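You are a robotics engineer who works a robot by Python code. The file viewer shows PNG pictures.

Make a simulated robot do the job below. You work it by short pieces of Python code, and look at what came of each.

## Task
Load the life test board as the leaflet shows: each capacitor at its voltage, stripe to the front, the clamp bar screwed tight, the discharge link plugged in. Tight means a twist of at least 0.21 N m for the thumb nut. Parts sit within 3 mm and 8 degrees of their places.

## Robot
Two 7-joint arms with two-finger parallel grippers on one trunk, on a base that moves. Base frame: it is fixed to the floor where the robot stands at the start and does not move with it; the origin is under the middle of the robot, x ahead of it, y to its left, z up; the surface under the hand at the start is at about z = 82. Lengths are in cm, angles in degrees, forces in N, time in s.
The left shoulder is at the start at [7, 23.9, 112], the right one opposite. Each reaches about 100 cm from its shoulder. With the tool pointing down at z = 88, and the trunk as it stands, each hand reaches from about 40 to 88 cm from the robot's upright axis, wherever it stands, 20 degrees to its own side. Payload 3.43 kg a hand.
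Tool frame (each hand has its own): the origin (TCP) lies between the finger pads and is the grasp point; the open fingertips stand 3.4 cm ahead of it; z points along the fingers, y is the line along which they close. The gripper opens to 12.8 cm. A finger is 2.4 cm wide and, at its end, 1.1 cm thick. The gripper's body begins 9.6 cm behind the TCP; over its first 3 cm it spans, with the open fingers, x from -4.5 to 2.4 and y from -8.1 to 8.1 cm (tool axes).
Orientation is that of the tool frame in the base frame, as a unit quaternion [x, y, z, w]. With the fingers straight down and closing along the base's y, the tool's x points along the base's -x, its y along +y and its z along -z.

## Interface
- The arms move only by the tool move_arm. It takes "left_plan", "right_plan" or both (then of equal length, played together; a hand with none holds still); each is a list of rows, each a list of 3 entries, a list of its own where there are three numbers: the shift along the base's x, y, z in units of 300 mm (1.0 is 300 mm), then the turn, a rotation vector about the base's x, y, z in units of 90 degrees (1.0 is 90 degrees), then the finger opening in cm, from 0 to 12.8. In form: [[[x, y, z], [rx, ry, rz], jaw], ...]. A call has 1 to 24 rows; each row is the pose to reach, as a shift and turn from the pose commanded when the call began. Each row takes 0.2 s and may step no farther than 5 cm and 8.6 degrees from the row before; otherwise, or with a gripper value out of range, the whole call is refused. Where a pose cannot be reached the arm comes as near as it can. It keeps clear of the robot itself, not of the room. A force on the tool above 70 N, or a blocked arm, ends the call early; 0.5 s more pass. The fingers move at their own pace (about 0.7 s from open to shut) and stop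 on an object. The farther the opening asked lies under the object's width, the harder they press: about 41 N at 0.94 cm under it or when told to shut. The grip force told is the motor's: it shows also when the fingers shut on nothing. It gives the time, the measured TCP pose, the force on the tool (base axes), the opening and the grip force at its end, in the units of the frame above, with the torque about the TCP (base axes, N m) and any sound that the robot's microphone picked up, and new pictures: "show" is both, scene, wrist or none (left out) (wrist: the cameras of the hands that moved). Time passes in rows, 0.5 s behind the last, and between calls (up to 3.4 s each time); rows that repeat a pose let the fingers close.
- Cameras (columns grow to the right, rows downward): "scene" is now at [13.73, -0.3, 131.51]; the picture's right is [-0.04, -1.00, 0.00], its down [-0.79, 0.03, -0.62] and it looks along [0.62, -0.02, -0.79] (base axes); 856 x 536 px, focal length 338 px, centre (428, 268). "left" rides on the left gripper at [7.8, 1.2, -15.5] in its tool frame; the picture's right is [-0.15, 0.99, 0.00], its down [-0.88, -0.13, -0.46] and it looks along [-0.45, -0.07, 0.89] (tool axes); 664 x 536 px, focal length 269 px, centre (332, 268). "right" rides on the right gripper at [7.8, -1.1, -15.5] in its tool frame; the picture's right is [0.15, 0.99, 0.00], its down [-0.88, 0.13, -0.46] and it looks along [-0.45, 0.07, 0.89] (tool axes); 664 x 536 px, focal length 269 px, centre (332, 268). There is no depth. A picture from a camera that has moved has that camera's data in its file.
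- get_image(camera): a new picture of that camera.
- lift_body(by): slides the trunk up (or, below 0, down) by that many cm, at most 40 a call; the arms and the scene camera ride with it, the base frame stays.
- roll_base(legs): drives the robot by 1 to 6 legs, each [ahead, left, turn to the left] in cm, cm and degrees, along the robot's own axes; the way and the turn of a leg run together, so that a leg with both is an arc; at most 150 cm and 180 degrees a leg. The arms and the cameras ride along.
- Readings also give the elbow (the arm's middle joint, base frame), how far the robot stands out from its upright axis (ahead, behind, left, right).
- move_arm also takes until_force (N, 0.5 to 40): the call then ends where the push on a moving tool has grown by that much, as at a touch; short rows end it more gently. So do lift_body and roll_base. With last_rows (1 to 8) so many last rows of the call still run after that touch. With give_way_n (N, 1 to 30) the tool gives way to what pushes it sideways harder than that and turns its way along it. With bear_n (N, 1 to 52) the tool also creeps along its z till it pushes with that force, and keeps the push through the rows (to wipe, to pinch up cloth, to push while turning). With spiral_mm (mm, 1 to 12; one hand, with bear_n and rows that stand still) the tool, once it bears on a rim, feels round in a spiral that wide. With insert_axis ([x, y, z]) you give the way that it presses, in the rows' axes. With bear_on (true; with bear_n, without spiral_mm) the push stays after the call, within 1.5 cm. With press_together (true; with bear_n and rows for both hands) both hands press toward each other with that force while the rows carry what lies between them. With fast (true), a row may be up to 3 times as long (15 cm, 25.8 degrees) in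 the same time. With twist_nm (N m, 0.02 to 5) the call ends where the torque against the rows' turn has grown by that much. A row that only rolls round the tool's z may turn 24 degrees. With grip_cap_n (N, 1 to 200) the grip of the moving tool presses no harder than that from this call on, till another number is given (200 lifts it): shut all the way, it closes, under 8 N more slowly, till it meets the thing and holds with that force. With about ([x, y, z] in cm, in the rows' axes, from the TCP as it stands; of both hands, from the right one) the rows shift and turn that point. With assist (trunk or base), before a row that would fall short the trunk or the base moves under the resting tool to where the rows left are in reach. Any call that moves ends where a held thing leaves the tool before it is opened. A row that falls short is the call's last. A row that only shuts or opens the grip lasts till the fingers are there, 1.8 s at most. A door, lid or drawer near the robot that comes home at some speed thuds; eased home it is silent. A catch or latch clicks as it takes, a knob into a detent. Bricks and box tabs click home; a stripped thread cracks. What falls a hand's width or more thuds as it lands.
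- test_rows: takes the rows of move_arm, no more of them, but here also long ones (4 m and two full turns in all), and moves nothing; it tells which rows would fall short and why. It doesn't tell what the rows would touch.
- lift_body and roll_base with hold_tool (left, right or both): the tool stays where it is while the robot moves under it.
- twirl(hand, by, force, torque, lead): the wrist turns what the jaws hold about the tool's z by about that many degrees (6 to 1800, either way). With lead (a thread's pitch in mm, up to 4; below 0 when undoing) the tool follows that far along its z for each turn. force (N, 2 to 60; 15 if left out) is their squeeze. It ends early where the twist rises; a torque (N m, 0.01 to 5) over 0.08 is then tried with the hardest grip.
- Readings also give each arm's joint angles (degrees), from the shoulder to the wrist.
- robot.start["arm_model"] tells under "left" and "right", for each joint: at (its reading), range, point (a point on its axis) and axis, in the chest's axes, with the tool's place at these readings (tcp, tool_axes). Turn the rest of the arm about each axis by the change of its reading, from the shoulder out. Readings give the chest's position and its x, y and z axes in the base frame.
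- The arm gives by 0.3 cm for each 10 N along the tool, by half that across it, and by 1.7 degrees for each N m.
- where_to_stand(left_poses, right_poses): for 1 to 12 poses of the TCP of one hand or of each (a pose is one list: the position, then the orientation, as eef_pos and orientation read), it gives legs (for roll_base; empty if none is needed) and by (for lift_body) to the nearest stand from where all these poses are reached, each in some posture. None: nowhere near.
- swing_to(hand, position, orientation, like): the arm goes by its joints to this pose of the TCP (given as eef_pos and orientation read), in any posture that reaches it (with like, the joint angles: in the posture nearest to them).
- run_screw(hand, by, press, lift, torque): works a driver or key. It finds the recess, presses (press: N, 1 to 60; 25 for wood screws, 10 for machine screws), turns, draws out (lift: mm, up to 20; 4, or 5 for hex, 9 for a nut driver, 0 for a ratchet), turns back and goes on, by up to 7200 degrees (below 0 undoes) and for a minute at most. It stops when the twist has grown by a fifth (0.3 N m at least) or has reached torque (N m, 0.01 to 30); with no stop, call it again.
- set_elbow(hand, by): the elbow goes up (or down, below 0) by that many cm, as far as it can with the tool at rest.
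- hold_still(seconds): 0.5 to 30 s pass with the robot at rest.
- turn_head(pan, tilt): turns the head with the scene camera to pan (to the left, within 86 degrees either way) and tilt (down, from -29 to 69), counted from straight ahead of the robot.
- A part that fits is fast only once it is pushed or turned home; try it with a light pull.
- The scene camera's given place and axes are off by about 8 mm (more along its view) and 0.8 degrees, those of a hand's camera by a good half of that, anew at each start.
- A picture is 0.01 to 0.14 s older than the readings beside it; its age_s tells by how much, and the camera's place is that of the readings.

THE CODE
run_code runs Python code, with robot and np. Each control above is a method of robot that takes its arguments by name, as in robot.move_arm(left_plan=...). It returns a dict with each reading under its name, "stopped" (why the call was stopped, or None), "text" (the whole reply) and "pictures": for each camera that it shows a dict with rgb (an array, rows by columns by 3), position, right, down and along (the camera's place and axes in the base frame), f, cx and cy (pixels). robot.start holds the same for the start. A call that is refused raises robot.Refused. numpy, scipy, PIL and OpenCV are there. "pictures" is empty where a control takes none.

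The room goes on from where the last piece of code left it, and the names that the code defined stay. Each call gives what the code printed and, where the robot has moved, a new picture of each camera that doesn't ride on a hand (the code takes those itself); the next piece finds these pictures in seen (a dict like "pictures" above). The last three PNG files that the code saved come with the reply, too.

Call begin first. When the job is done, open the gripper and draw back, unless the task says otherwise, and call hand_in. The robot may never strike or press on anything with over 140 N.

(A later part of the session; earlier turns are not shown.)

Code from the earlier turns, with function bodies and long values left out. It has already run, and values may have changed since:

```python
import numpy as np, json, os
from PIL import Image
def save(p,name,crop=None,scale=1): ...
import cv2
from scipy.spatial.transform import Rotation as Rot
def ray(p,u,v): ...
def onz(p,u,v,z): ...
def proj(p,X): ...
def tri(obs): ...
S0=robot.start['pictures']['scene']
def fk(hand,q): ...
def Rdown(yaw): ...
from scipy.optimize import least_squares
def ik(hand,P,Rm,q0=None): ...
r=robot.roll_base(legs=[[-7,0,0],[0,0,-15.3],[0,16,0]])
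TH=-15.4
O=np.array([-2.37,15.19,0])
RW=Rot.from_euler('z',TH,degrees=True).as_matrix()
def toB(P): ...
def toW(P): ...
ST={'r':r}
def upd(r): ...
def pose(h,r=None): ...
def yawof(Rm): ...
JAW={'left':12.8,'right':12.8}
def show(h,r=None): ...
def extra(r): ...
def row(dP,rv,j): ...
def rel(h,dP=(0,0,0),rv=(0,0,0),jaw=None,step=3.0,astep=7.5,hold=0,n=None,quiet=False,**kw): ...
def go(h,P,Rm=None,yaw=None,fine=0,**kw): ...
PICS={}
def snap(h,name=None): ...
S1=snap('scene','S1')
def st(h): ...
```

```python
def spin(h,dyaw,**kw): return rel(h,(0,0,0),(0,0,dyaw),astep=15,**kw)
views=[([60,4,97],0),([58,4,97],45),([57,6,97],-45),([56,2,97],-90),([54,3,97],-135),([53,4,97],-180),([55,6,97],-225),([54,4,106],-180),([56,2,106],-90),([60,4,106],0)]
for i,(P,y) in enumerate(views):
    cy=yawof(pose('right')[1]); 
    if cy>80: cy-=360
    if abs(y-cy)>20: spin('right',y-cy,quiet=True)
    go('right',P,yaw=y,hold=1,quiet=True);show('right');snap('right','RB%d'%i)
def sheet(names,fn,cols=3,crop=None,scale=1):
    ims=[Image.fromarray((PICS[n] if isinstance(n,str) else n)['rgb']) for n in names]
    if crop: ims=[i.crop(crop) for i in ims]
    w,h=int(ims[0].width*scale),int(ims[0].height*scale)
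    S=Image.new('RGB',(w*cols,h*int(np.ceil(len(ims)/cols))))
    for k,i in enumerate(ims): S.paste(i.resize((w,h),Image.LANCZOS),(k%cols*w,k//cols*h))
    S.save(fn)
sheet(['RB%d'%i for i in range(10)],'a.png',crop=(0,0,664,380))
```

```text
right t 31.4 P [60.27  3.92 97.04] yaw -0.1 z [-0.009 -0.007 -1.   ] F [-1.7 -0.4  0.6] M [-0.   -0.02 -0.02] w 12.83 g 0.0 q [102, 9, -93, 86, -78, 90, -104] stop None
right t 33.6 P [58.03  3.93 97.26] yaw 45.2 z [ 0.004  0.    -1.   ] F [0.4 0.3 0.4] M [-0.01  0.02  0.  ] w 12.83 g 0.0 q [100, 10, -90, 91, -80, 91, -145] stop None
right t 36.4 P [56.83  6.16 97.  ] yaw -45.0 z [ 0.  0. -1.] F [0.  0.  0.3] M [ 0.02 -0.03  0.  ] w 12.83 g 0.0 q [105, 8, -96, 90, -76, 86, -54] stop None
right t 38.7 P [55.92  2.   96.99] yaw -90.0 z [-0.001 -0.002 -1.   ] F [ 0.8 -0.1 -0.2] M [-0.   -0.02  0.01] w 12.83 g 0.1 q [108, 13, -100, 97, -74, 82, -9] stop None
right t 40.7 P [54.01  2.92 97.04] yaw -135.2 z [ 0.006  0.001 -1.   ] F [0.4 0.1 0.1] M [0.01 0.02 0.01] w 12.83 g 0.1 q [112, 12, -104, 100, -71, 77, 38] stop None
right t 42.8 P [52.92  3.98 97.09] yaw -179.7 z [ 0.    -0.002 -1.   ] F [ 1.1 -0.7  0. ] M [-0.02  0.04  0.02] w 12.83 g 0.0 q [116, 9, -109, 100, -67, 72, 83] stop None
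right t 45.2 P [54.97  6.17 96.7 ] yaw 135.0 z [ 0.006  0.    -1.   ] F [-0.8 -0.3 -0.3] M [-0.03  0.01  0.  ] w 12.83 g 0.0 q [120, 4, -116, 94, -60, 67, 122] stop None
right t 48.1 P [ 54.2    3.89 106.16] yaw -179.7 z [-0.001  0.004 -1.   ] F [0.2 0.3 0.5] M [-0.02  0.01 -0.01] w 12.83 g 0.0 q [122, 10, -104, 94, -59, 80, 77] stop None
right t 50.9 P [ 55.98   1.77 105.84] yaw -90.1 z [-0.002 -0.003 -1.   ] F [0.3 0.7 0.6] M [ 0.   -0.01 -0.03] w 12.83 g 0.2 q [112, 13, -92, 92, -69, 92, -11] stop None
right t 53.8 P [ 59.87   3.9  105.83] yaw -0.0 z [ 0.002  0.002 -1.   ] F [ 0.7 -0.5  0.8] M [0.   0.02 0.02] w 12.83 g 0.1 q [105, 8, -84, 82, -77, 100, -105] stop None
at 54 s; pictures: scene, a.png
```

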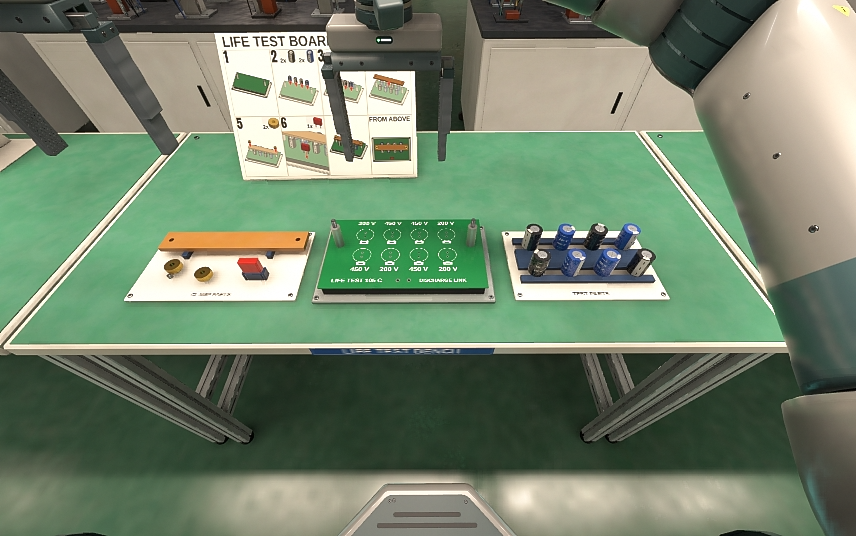

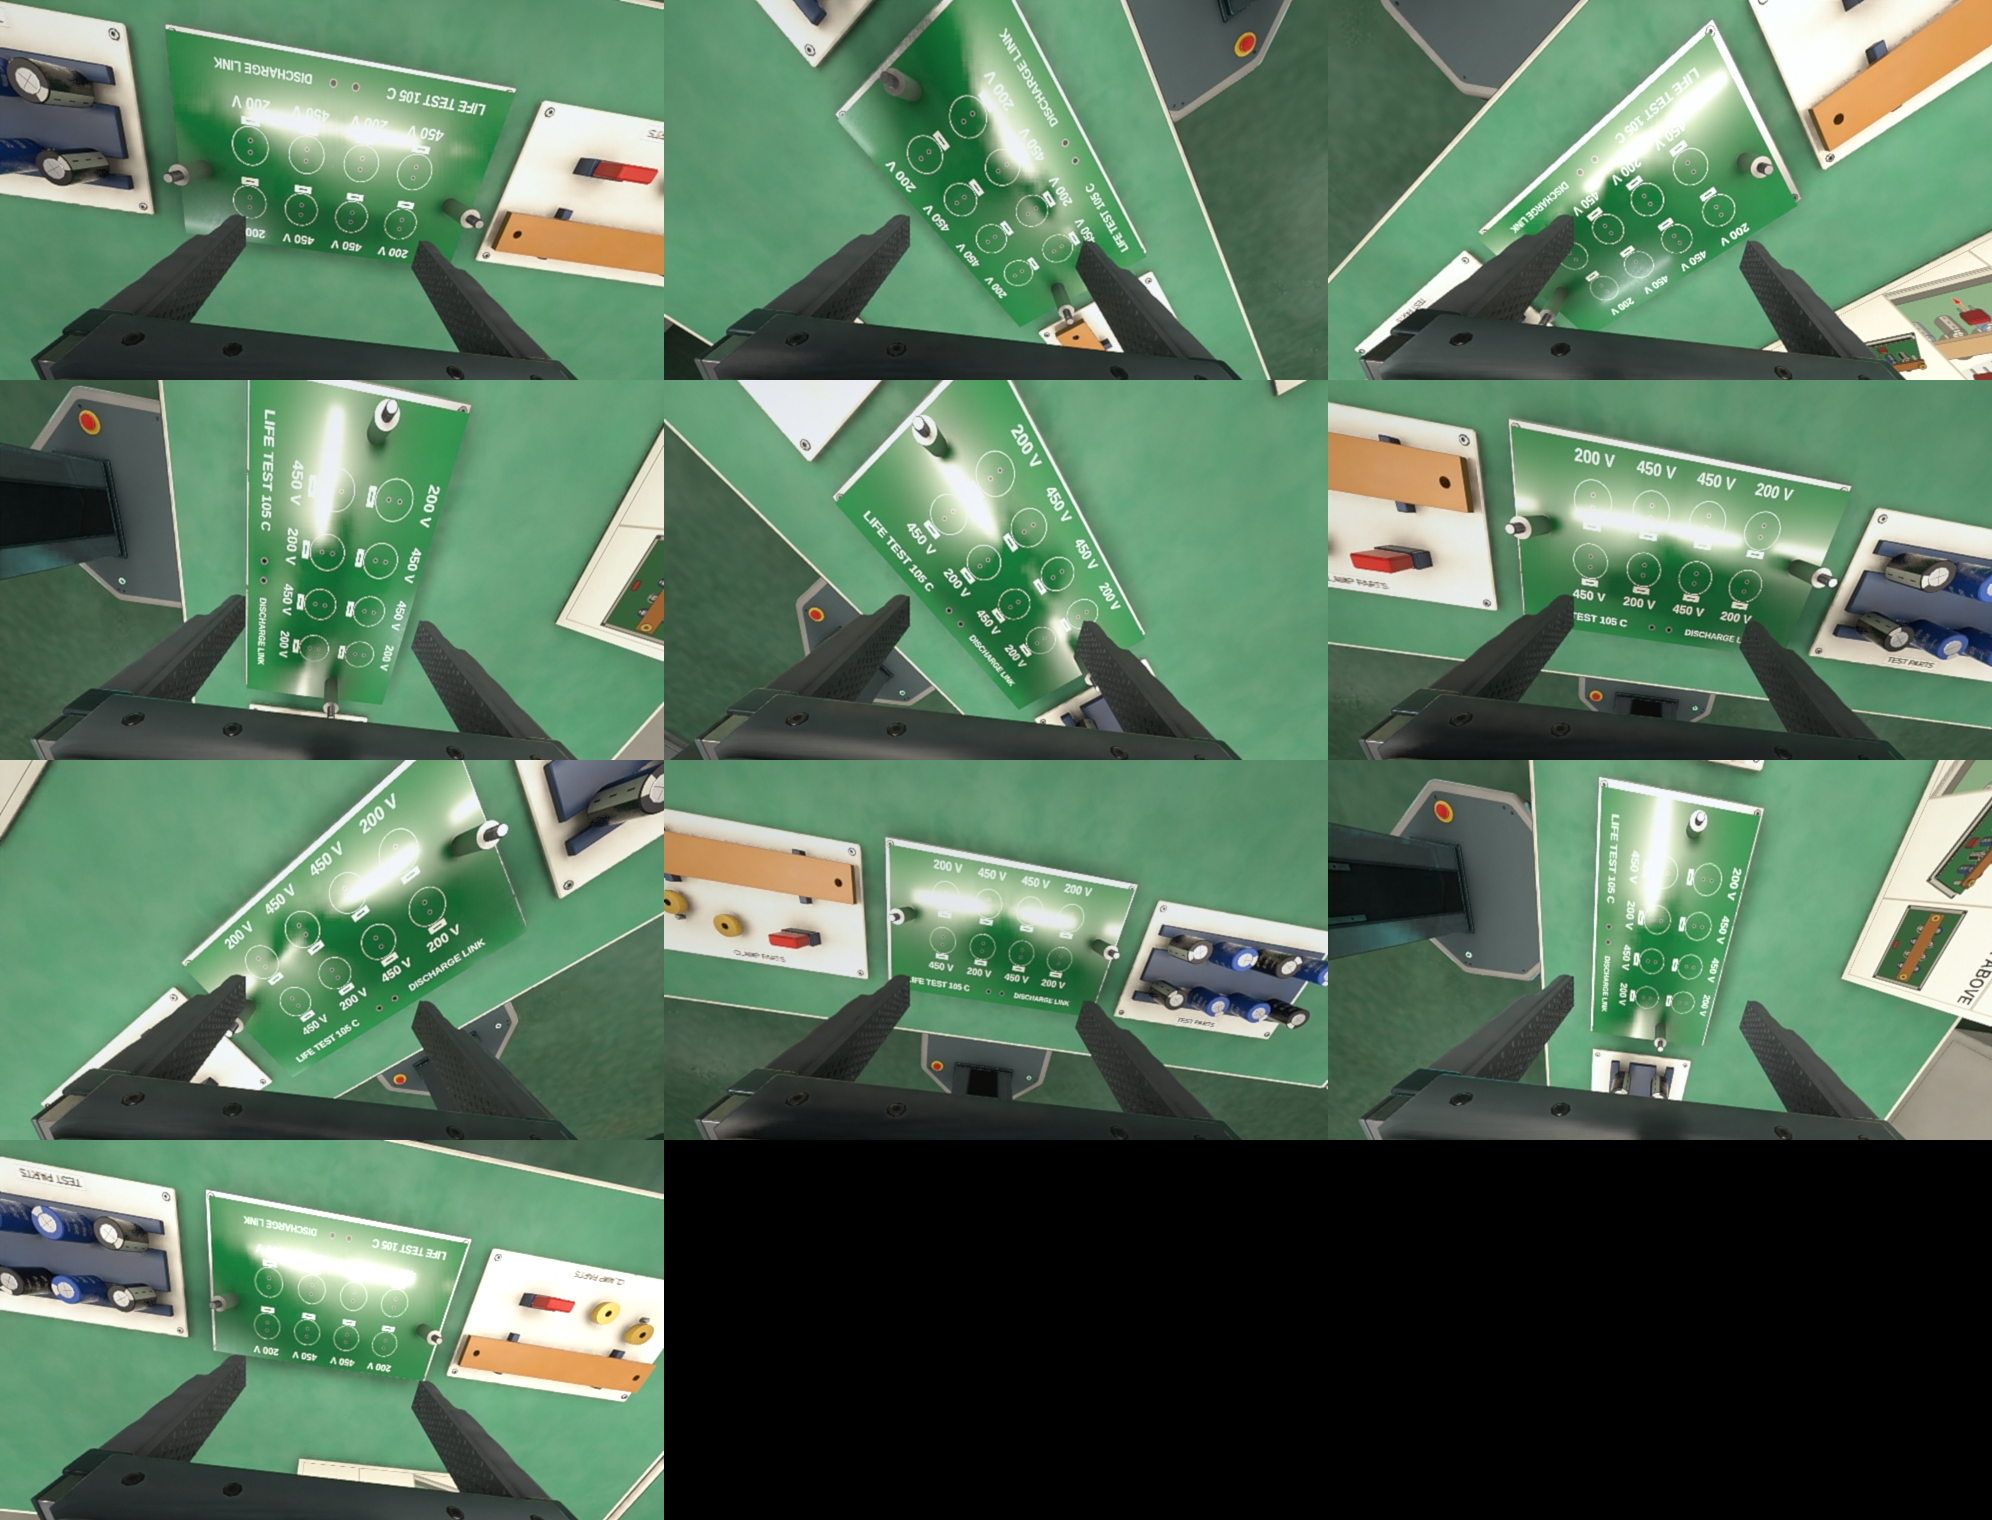

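```python
def rect(p,z,x0,x1,y0,y1,s=30,interp=cv2.INTER_CUBIC):
    # picture rows: x from x1 down to x0; columns: y from y1 (left) to y0
    H=int(round((x1-x0)*s));W=int(round((y1-y0)*s))
    X=x1-np.arange(H)[:,None]/s+np.zeros((1,W));Y=y1-np.arange(W)[None]/s+np.zeros((H,1))
    uv=proj(p,np.stack([X,Y,np.full_like(X,z)],-1)).astype(np.float32)
    return cv2.remap(p['rgb'],uv[...,0],uv[...,1],interp)
print(tri([(PICS['RB0'],333,83),(PICS['RB3'],263,580-380),(PICS['RB5'],1669-1328,630-380)]))
ims=[rect(PICS['RB%d'%i],84.6,45,67,-13,21,18) for i in range(10)]
sheet([dict(rgb=i) for i in ims],'a.png')
for n in ['RB0','RB3','RB5']:
    p=PICS[n];print(p['R'].T@(p['position']-p['P']),p['R'].T@p['right'],p['R'].T@p['along'])
```

```text
(array([48.624,  2.389, 84.312]), [array([-0.8,  0.1]), array([-0.2,  0.2]), array([-0.7, -0.2])])
[  7.899  -1.033 -15.622] [ 0.144  0.99  -0.003] [-0.452  0.068  0.889]
[  7.89   -1.073 -15.491] [0.148 0.989 0.001] [-0.451  0.067  0.89 ]
[  7.557  -1.225 -15.56 ] [ 0.148  0.989 -0.001] [-0.45   0.068  0.891]
at 54 s; pictures: a.png
```

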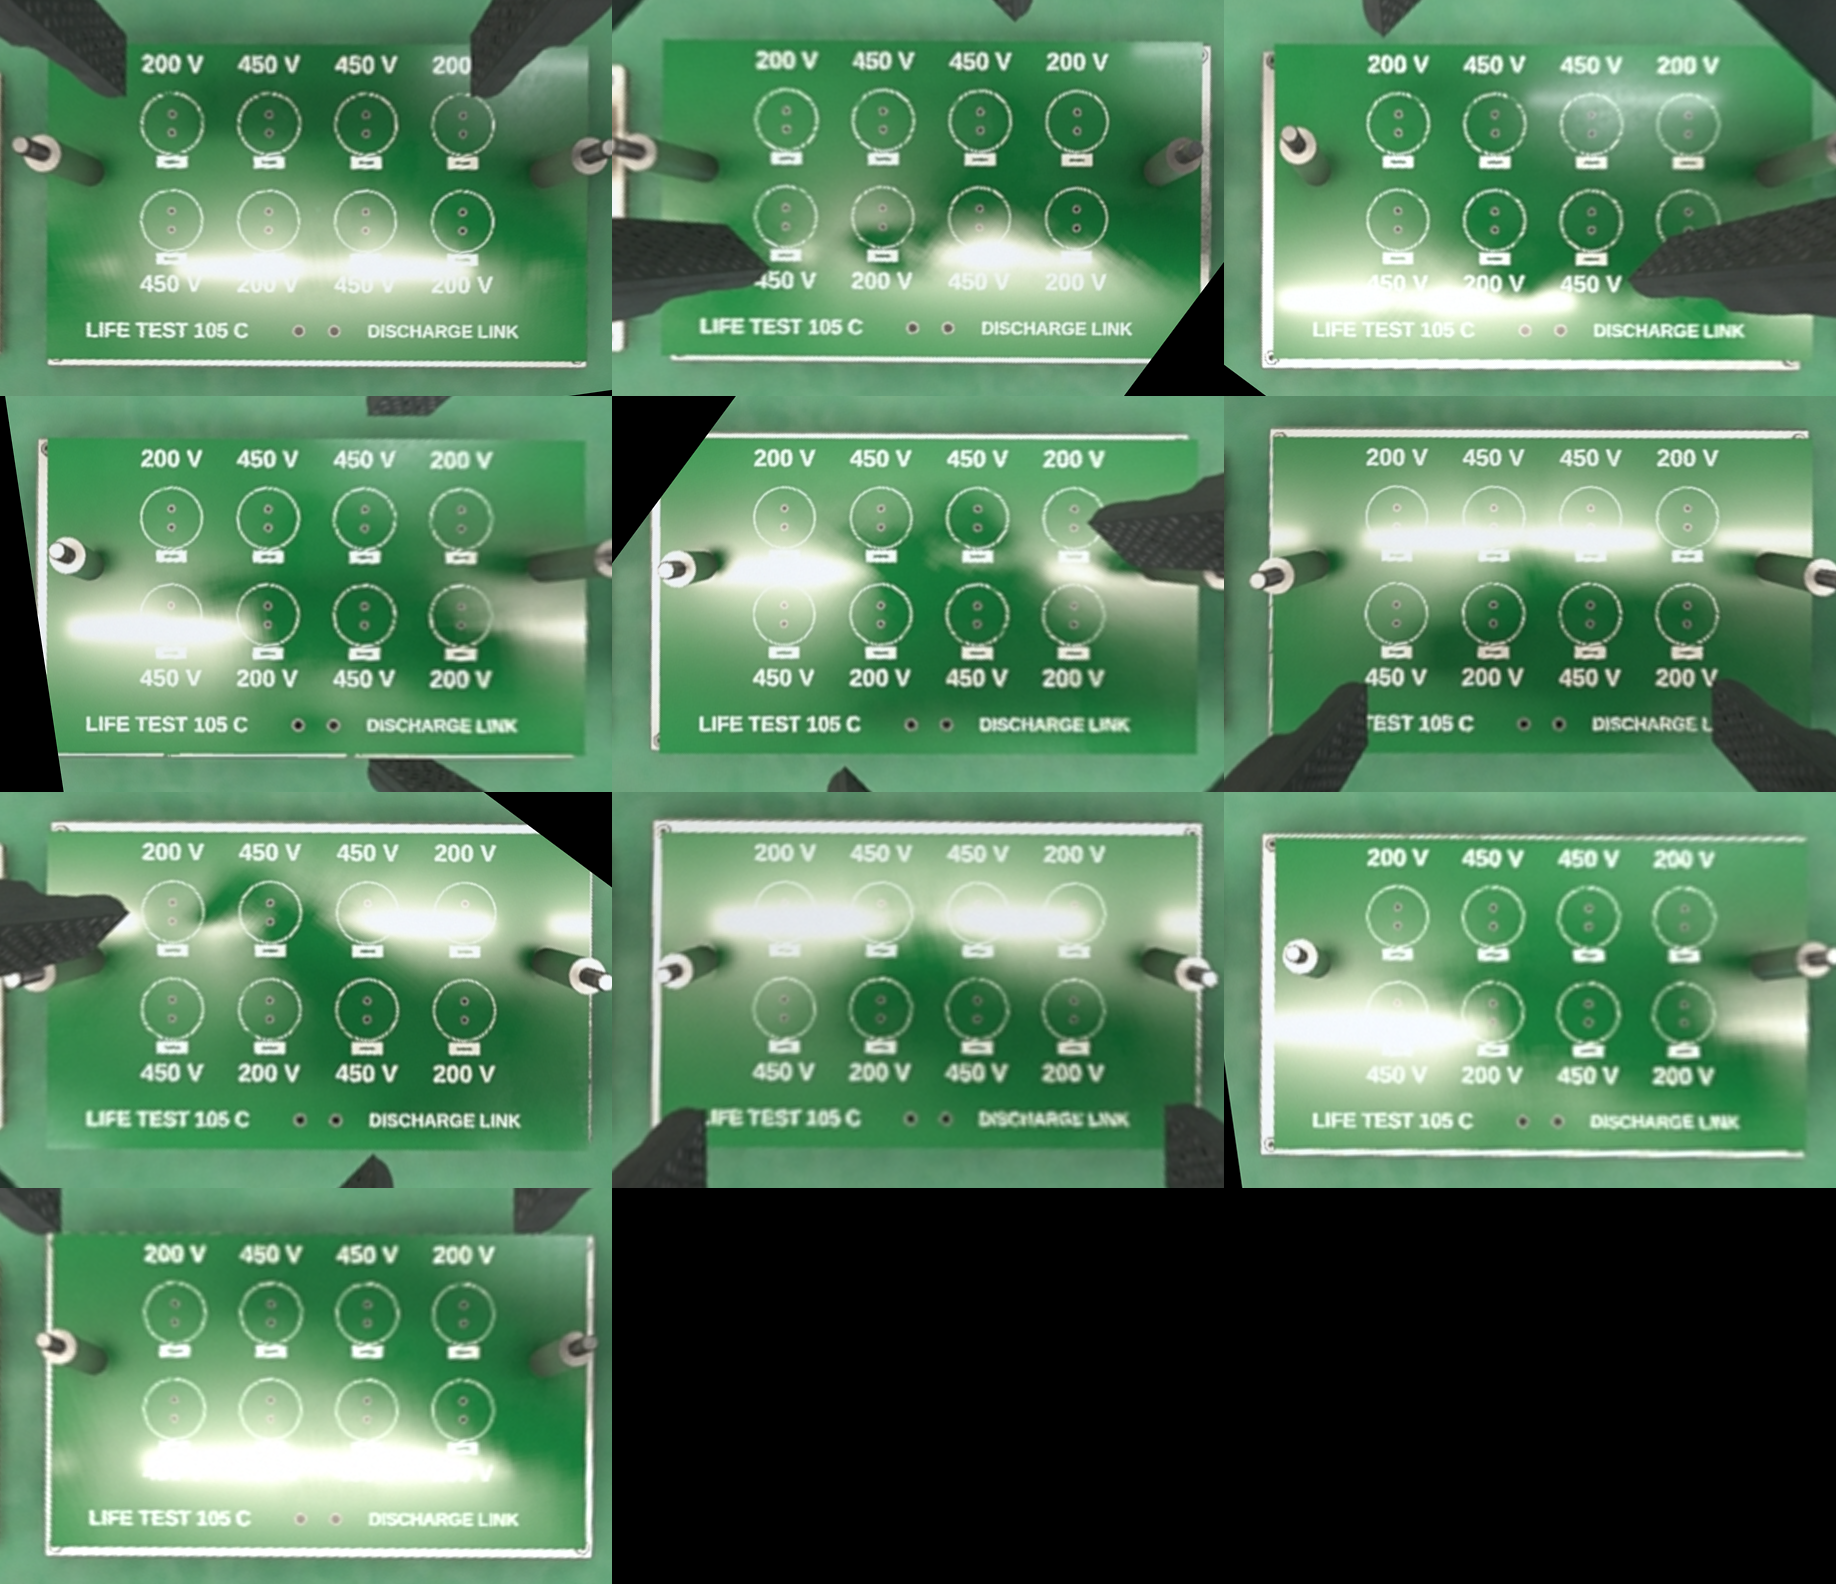

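```python
BOX=(45,67,-13,21);SC=30
def hp(im):
    g=im[...,0].astype(np.float32)*0.6+im[...,2].astype(np.float32)*0.4
    return cv2.GaussianBlur(g,(0,0),1.0)-cv2.GaussianBlur(g,(0,0),6)
def camM(p): return np.stack([p['right'],p['down'],p['along']],1)
def withpose(p,C,M):
    q=dict(p);q['position']=np.array(C);q['right'],q['down'],q['along']=M[:,0],M[:,1],M[:,2];return q
def orth(M): u,s,vt=np.linalg.svd(M);return u@vt
ys=[11.5,6.11,0.72,-4.67]
FP=[(x,y,1.0,1.0) for x in (60.17,54.78) for y in ys]+[(x,y,2.0,2.0) for x in (60.17,54.78) for y in ys]+[(x,y,0.7,1.2) for x in (58.0,52.65) for y in ys]+[(x,y,0.8,1.9) for x in (63.45,51.2) for y in ys]+[(48.67,y,0.8,1.4) for y in (15.2,12.5,9.8,8.0,3.4,-0.6,-3.0,-6.3)]
def match(p,T,z,rad=0.5,thr=0.7,FPs=None):
    I=hp(rect(p,z,*BOX,SC));out=[];R_=int(rad*SC)
    for k,(x,y,hx,hy) in enumerate(FPs or FP):
        r0=int(round((BOX[1]-x)*SC));c0=int(round((BOX[3]-y)*SC));a=int(hx*SC);b=int(hy*SC)
        t=T[r0-a:r0+a+1,c0-b:c0+b+1];s=I[r0-a-R_:r0+a+R_+1,c0-b-R_:c0+b+R_+1]
        if s.shape!=(2*(a+R_)+1,2*(b+R_)+1): continue
        c=cv2.matchTemplate(s,t,cv2.TM_CCOEFF_NORMED);i,j=np.unravel_index(c.argmax(),c.shape)
        if c[i,j]<thr or i in(0,2*R_) or j in (0,2*R_): continue
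        di=(c[i-1,j]-c[i+1,j])/2/(c[i-1,j]-2*c[i,j]+c[i+1,j]);dj=(c[i,j-1]-c[i,j+1])/2/(c[i,j-1]-2*c[i,j]+c[i,j+1])
        X0=np.array([BOX[1]-r0/SC,BOX[3]-c0/SC,z]);X=X0-[(i+di-R_)/SC,(j+dj-R_)/SC,0]
        out.append((k,X0,proj(p,X),c[i,j]))
    return out
def pnp(p,X,uv,sp=0.5,sr=1.0,su=0.2):
    C0=p['position'];M0=orth(camM(p))
    def mk(v): return withpose(p,C0+v[:3],Rot.from_rotvec(v[3:],degrees=True).as_matrix()@M0)
    def f(v): return np.r_[((proj(mk(v),X)-uv)/su).ravel(),v[:3]/sp,v[3:]/sr]
    s=least_squares(f,np.zeros(6),loss='soft_l1');q=mk(s.x)
    return q,np.sqrt(np.mean((proj(q,X)-uv)**2))
names=['RB%d'%i for i in range(10)]+['R1']
ZB=84.6
cur={n:PICS[n] for n in names}
T=hp(rect(PICS['RB3'],ZB,*BOX,SC))
for it in range(3):
    MM={}
    for n in names:
        m=match(cur[n],T,ZB,thr=0.6 if it==0 else 0.75);MM[n]=m
        cur[n],e=pnp(cur[n],np.array([a[1] for a in m]),np.array([a[2] for a in m]))
        if it==2: print(n,len(m),round(e,2))
    T=np.median([hp(rect(cur[n],ZB,*BOX,SC)) for n in names],0).astype(np.float32)
def nomcam(h):
    ps=[p for p in PICS.values() if p['cam']==h]
    return np.mean([p['R'].T@(p['position']-p['P']) for p in ps],0),orth(np.mean([p['R'].T@camM(p) for p in ps],0))
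NOM={'right':nomcam('right')};print(NOM)
Image.fromarray(np.clip(T*2+128,0,255).astype(np.uint8)).save('a.png')
```

```text
RB0 35 0.04
RB1 38 0.05
RB2 37 0.05
RB3 38 0.05
RB4 37 0.04
RB5 33 0.05
RB6 37 0.05
RB7 34 0.04
RB8 37 0.04
RB9 32 0.04
R1 34 0.03
{'right': (array([  7.72 ,  -1.152, -15.611]), array([[ 0.147, -0.881, -0.451],
       [ 0.989,  0.13 ,  0.067],
       [-0.   , -0.456,  0.89 ]]))}
at 54 s; pictures: a.png
```

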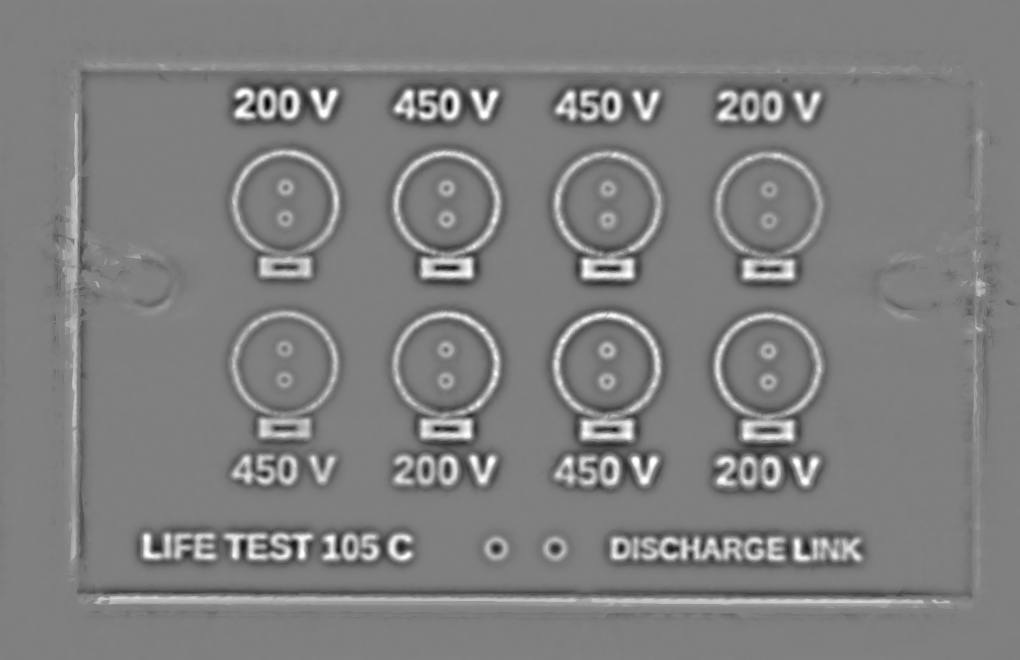

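```python
def toolread(p):
    # mean of the two readings of the tool's pose (pose reading, camera's place)
    c,M=NOM[p['cam']];R2=orth(camM(p))@M.T;Rm=orth(p['R']+R2);P2=p['position']-Rm@c
    return (p['P']+P2)/2,Rm
BC=np.array([57.5,3.4,ZB])
def calib(names_by_hand,fixs=None):
    hands=list(names_by_hand)
    def unpack(v):
        cams={h:(NOM[h][0]+v[5+6*i:8+6*i],Rot.from_rotvec(v[8+6*i:11+6*i],degrees=True).as_matrix()@NOM[h][1]) for i,h in enumerate(hands)}
        Rz=Rot.from_euler('z',v[3],degrees=True).as_matrix();s=fixs or 1+v[4]/100
        return cams,(lambda X:BC+v[:3]+s*(np.asarray(X)-BC)@Rz.T),Rz,s
    def f(v,pr=False):
        cams,tf,Rz,s=unpack(v);res=[]
        for h in hands:
            c,M=cams[h]
            for n in names_by_hand[h]:
                P,Rm=toolread(PICS[n]);Rt=Rz@camM(cur[n])@M.T;Pt=tf(cur[n]['position'])-Rt@c
                e=np.r_[Pt-P,Rot.from_matrix(Rt@Rm.T).as_rotvec(degrees=True)]
                if pr: print(n,e.round(2))
                res.append(e/[.08,.08,.08,.15,.15,.15])
        for i in range(len(hands)): res+=[v[5+6*i:8+6*i]/0.4,v[8+6*i:11+6*i]/0.5]
        res.append([v[4]/3])
        return np.concatenate(res)
    s=least_squares(f,np.zeros(5+6*len(hands)));f(s.x,True)
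    print(s.x.round(3));print(np.sqrt(np.diag(np.linalg.inv(s.jac.T@s.jac))).round(3))
    return unpack(s.x)
cams,tf,Rz,s_=calib({'right':names})
# holes in the template
def ringfit(T,x,y,r,box=BOX,sc=SC):
    from scipy.ndimage import map_coordinates
    a=np.linspace(0,2*np.pi,48,endpoint=False)
    def f(v): return -map_coordinates(T,[(box[1]-v[0]-v[2]*np.cos(a))*sc,(box[3]-v[1]-v[2]*np.sin(a))*sc],order=3).mean()
    from scipy.optimize import minimize
    return minimize(f,[x,y,r],method='Nelder-Mead',options=dict(xatol=1e-4,fatol=1e-4,initial_simplex=np.array([x,y,r])+np.r_[np.zeros((1,3)),np.eye(3)*0.04])).x
CIR=np.array([ringfit(T,x,y,1.75) for x in (60.2,54.83) for y in (11.48,6.12,0.75,-4.62)]);print(CIR)
HOL=np.array([ringfit(T,c[0]+d,c[1],0.2) for c in CIR for d in (0.52,-0.52)]);print(HOL)
LH=np.array([ringfit(T,48.72,y,0.3) for y in (4.47,2.5)]);print(LH)
```

```text
RB0 [-0.06 -0.   -0.01 -0.03  0.01 -0.06]
RB1 [-0.06  0.02 -0.06  0.02  0.04  0.01]
RB2 [ 0.   -0.04  0.04  0.1  -0.   -0.05]
RB3 [ 0.03 -0.   -0.01  0.1   0.05  0.02]
RB4 [-0.   -0.06  0.01  0.04  0.05  0.01]
RB5 [ 0.    0.01 -0.02  0.12  0.12 -0.04]
RB6 [-0.02  0.01 -0.04  0.08  0.09  0.03]
RB7 [ 0.05  0.07 -0.08 -0.06  0.04  0.08]
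RB8 [-0.01  0.02  0.14  0.14  0.01 -0.04]
RB9 [ 0.04  0.02 -0.03  0.02  0.02  0.03]
R1 [ 0.03 -0.04  0.05  0.08 -0.05  0.02]
[-0.016 -0.101  0.881 -0.09  -2.92  -0.156  0.015  0.004 -0.13  -0.143  0.081]
[0.027 0.027 0.431 0.432 0.541 0.042 0.05  0.399 0.045 0.045 0.43 ]
[[60.246 11.489  1.682]
 [60.22   6.116  1.681]
 [60.196  0.755  1.683]
 [60.168 -4.61   1.68 ]
 [54.87  11.52   1.682]
 [54.855  6.146  1.677]
 [54.823  0.773  1.683]
 [54.807 -4.585  1.679]]
[[60.757 11.484  0.17 ]
 [59.728 11.501  0.179]
 [60.743  6.124  0.177]
 [59.701  6.121  0.179]
 [60.728  0.745  0.168]
 [59.693  0.756  0.155]
 [60.682 -4.621  0.179]
 [59.656 -4.621  0.175]
 [55.388 11.529  0.177]
 [54.347 11.525  0.175]
 [55.356  6.148  0.172]
 [54.32   6.148  0.183]
 [55.329  0.769  0.17 ]
 [54.295  0.779  0.184]
 [55.31  -4.603  0.172]
 [54.282 -4.599  0.179]]
[[48.736  4.469  0.296]
 [48.734  2.503  0.297]]
at 54 s; pictures: none, as the robot has not moved
```

```python
def cyaw(h):
    y=yawof(pose(h)[1]);q7=ST['r'][h+'_joint angles'][6]
    est=-(q7+105) if h=='right' else (q7+110)
    return y+360*np.round((est-y)/360)
def goy(h,P,y,**kw):
    d=y-cyaw(h)
    if abs(d)>20: spin(h,d,quiet=True)
    return go(h,P,yaw=y,**kw)
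goy('right',[60,-30,104],0,hold=1,quiet=True);show('right');snap('right','RC0')
for i,(P,y) in enumerate([([60,-30,97],0),([57,-24,97],-90),([57,-32,97],-90),([53,-30,97],-180),([56,-33,97],-270)]):
    goy('right',P,y,hold=1,quiet=True);show('right');snap('right','RC%d'%(i+1))
goy('right',[56,-33,104],-90,quiet=True)
views=[([60,4,106],0),([60,4,97],0),([58,4,97],-45),([57,3,97],45),([56,5,97],90),([54,4,97],135),([53,4,97],180),([55,4,97],225),([54,4,106],180),([56,5,106],90)]
for i,(P,y) in enumerate(views):
    goy('left',P,y,hold=1,quiet=True);show('left');snap('left','LB%d'%i)
sheet(['RC%d'%i for i in range(6)],'a.png',crop=(0,0,664,380),cols=2,scale=1.5)
```

```text
right t 57.7 P [ 60.06 -29.98 104.25] yaw 0.1 z [ 0.004 -0.001 -1.   ] F [ 0.3 -0.8  0.6] M [-0.06 -0.03  0.  ] w 12.83 g 0.0 q [106, 47, -88, 98, -78, 102, -129] stop None
right t 59.0 P [ 60.15 -29.78  96.85] yaw -0.0 z [-0.     0.002 -1.   ] F [-0.4  0.1 -0.3] M [ 0.02  0.03 -0.01] w 12.83 g 0.0 q [99, 49, -90, 101, -83, 96, -128] stop None
right t 62.1 P [ 56.87 -23.98  96.95] yaw -89.9 z [ 0.003 -0.002 -1.   ] F [ 1.   0.1 -1. ] M [-0.01  0.02 -0.01] w 12.83 g 0.1 q [102, 45, -93, 109, -80, 92, -27] stop None
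right t 63.3 P [ 57.12 -32.15  97.19] yaw -90.3 z [-0.007  0.008 -1.   ] F [-0.5  0.6  0. ] M [-0.    0.01 -0.04] w 12.83 g 0.1 q [103, 54, -94, 106, -80, 94, -38] stop None
right t 66.0 P [ 52.97 -30.01  96.96] yaw -179.5 z [ 0.005 -0.003 -1.   ] F [0.3 0.6 0. ] M [-0.03 -0.03  0.02] w 12.83 g 0.0 q [106, 55, -97, 116, -80, 92, 60] stop None
right t 69.0 P [ 55.91 -32.89  96.97] yaw 90.0 z [ 0.004  0.005 -1.   ] F [-0.4  0.6  0.1] M [-0.01  0.02  0.02] w 12.83 g 0.1 q [109, 55, -102, 109, -79, 89, 142] stop None
left t 77.1 P [ 60.19   4.15 105.81] yaw 0.3 z [-0.004 -0.001 -1.   ] F [-0.2 -0.7  0.5] M [ 0.01 -0.01 -0.04] w 12.78 g 0.1 q [115, 19, -100, 90, -66, 88, -111] stop None
left t 78.6 P [59.89  4.09 96.85] yaw -0.2 z [ 0.004  0.001 -1.   ] F [-0.1 -0.  -0.6] M [0.01 0.02 0.01] w 12.78 g 0.0 q [109, 20, -104, 95, -73, 81, -108] stop None
left t 80.6 P [57.88  4.08 96.95] yaw -44.8 z [ 0.003  0.003 -1.   ] F [ 1.  -0.  -0.2] M [-0.01  0.03 -0.02] w 12.78 g 0.1 q [108, 21, -100, 99, -75, 84, -148] stop None
left t 83.1 P [56.87  3.01 97.18] yaw 44.7 z [ 0.004  0.    -1.   ] F [-0.2  0.6 -0.2] M [ 0.01 -0.02 -0.03] w 12.78 g 0.1 q [114, 19, -109, 101, -70, 76, -59] stop None
left t 85.4 P [56.01  5.12 96.93] yaw 89.8 z [ 0.002 -0.004 -1.   ] F [-0.3  0.4  0.5] M [-0.03  0.    0.  ] w 12.78 g 0.0 q [119, 20, -115, 104, -66, 70, -16] stop None
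left t 87.4 P [53.93  3.89 96.98] yaw 134.7 z [ 0.005 -0.003 -1.   ] F [ 0.1  0.1 -0.3] M [-0.01 -0.03 -0.02] w 12.78 g 0.0 q [124, 17, -121, 107, -62, 64, 30] stop None
left t 89.4 P [53.    3.96 96.89] yaw 179.9 z [ 0.    -0.002 -1.   ] F [-0.5 -0.4  0.2] M [-0.02 -0.03  0.01] w 12.78 g 0.0 q [130, 14, -128, 109, -56, 57, 72] stop None
left t 91.6 P [54.87  3.98 96.94] yaw -135.1 z [-0.004  0.002 -1.   ] F [ 0.1  0.1 -0.3] M [ 0.02 -0.01 -0.04] w 12.78 g 0.2 q [128, 13, -128, 105, -55, 59, 114] stop None
left t 94.3 P [ 53.92   4.02 106.06] yaw 180.0 z [ 0.004  0.001 -1.   ] F [-0.5 -0.2  0.2] M [-0.01  0.01  0.03] w 12.78 g 0.1 q [130, 18, -116, 102, -55, 74, 71] stop None
left t 96.9 P [ 56.07   5.   106.04] yaw 89.7 z [ 0.  0. -1.] F [ 0.   0.7 -0.5] M [ 0.02  0.01 -0.01] w 12.78 g 0.0 q [118, 22, -101, 99, -65, 86, -16] stop None
at 97 s; pictures: scene, a.png
```

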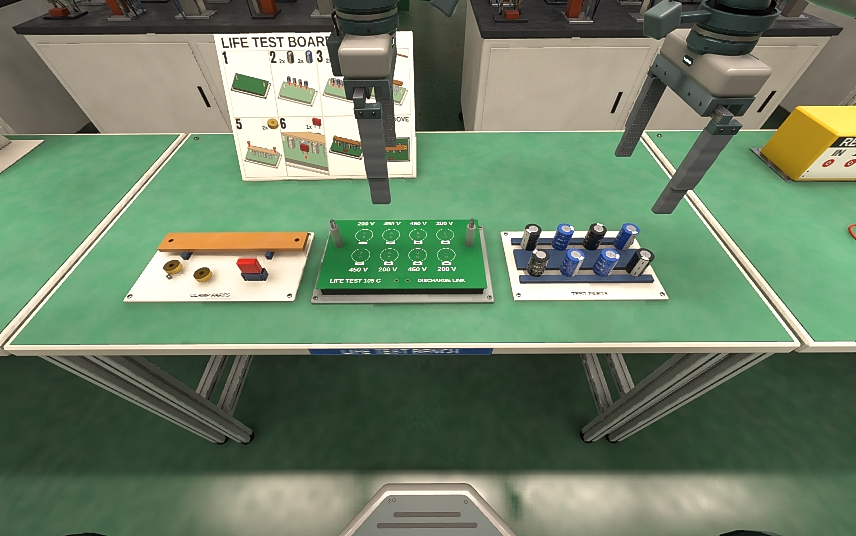

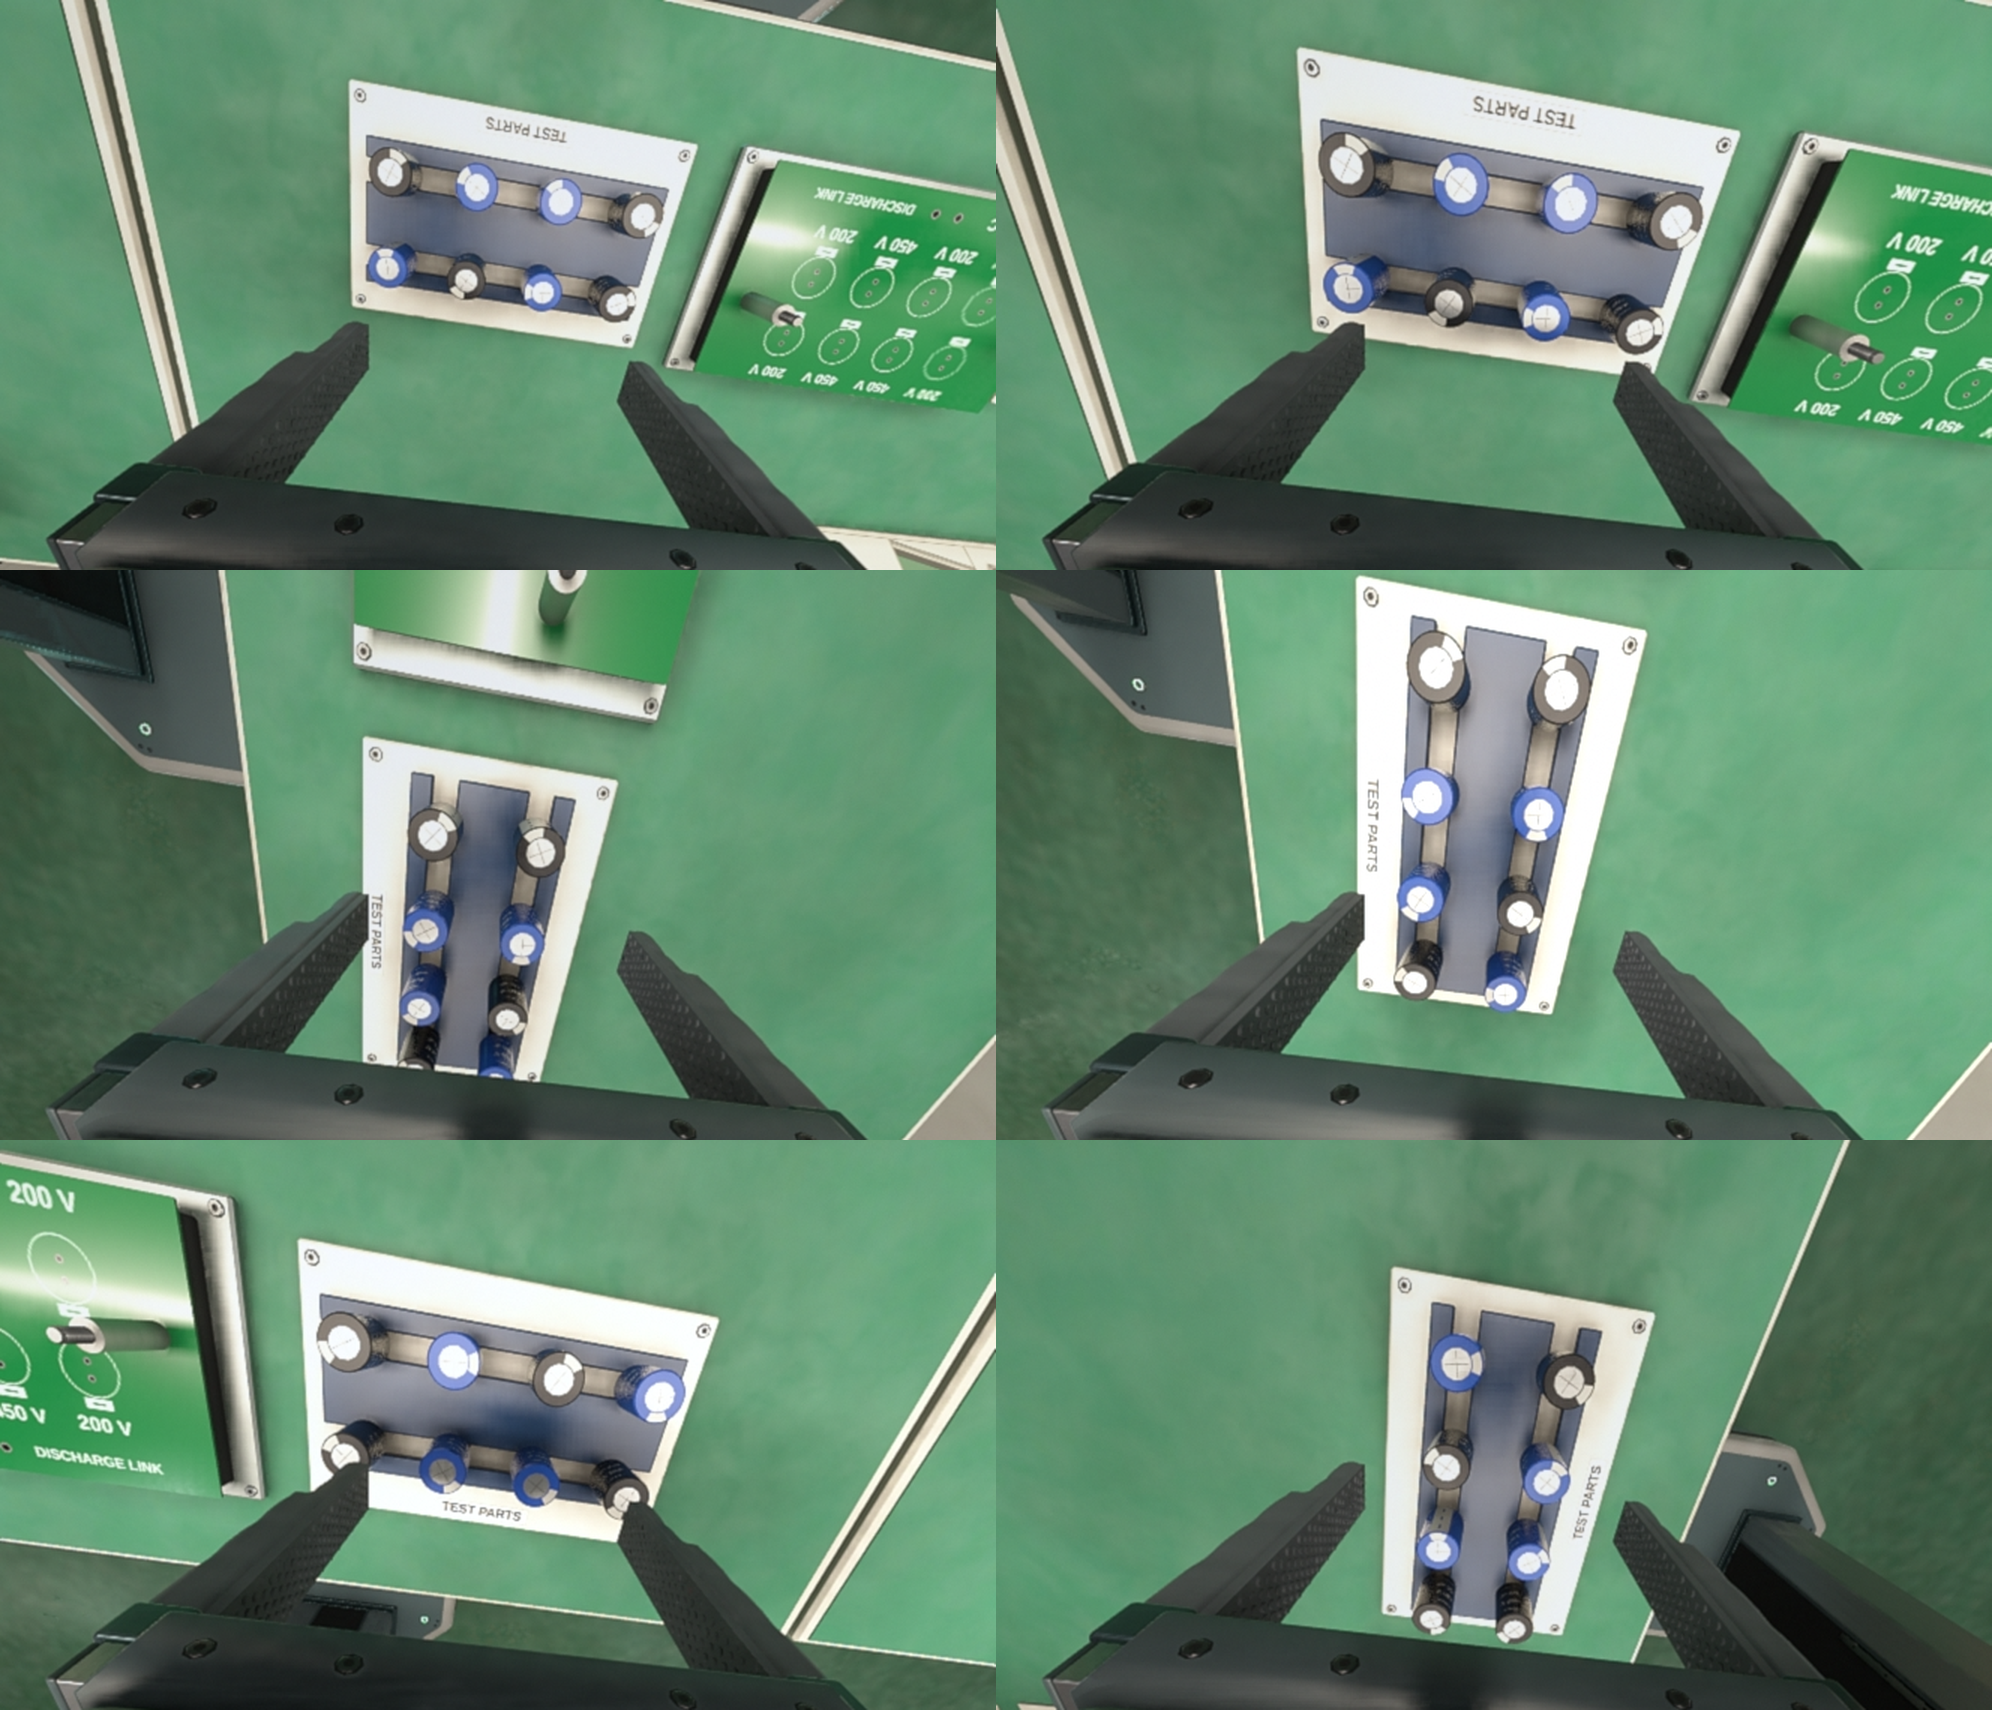

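```python
def Rt(yaw,rx=0,ry=0): return Rot.from_rotvec([rx,ry,0],degrees=True).as_matrix()@Rdown(yaw)
goy('left',[57,6,103],0,quiet=True)
for i,(P,rx,ry) in enumerate([([54,4,100],0,-25),([62,4,100],0,25),([59,8,101],-28,0),([59,2,101],20,0)]):
    go('left',P,Rt(0,rx,ry),hold=1,quiet=True);show('left');snap('left','LB%d'%(10+i))
go('left',[62,22,104],Rt(0),quiet=True)
go('left',[72,22,98],Rt(0,0,-50),hold=1);show('left');p=snap('left','Lleaf')
Image.fromarray(p['rgb'][::-1,::-1]).resize((1660,1340),Image.LANCZOS).save('a.png')
```

```text
left t 101.0 P [ 54.1    4.03 100.01] yaw 0.1 z [ 0.424  0.    -0.906] F [-0.5 -0.1 -0.2] M [0.02 0.04 0.01] w 12.78 g 0.1 q [110, 24, -96, 124, -98, 86, -79] stop None
left t 103.1 P [ 61.9    3.86 100.28] yaw -0.1 z [-0.418 -0.003 -0.909] F [-0.9 -0.7  0.4] M [ 0.04 -0.03  0.01] w 12.78 g 0.2 q [102, 12, -95, 65, -58, 106, -123] stop None
left t 104.7 P [ 59.08   8.07 100.81] yaw -0.0 z [-0.003 -0.468 -0.884] F [-0.4  0.2 -0.6] M [-0.01 -0.   -0.01] w 12.78 g 0.1 q [98, 39, -86, 104, -70, 72, -116] stop None
left t 107.0 P [ 58.88   1.97 101.26] yaw -0.2 z [-0.     0.344 -0.939] F [0.2 0.3 0.9] M [ 0.   -0.01  0.01] w 12.78 g 0.1 q [112, 7, -104, 86, -73, 101, -105] stop None
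   >> left joints allow a turn about the tool's z of: [100.0, -320.0]
left t 110.9 P [72.04 22.05 98.03] yaw -0.0 z [ 0.768 -0.003 -0.64 ] F [-0.7 -0.1  0.4] M [-0.01  0.01  0.04] w 12.78 g 0.2 q [102, 46, -104, 116, -135, 69, -97] stop None
at 111 s; pictures: scene, a.png
```

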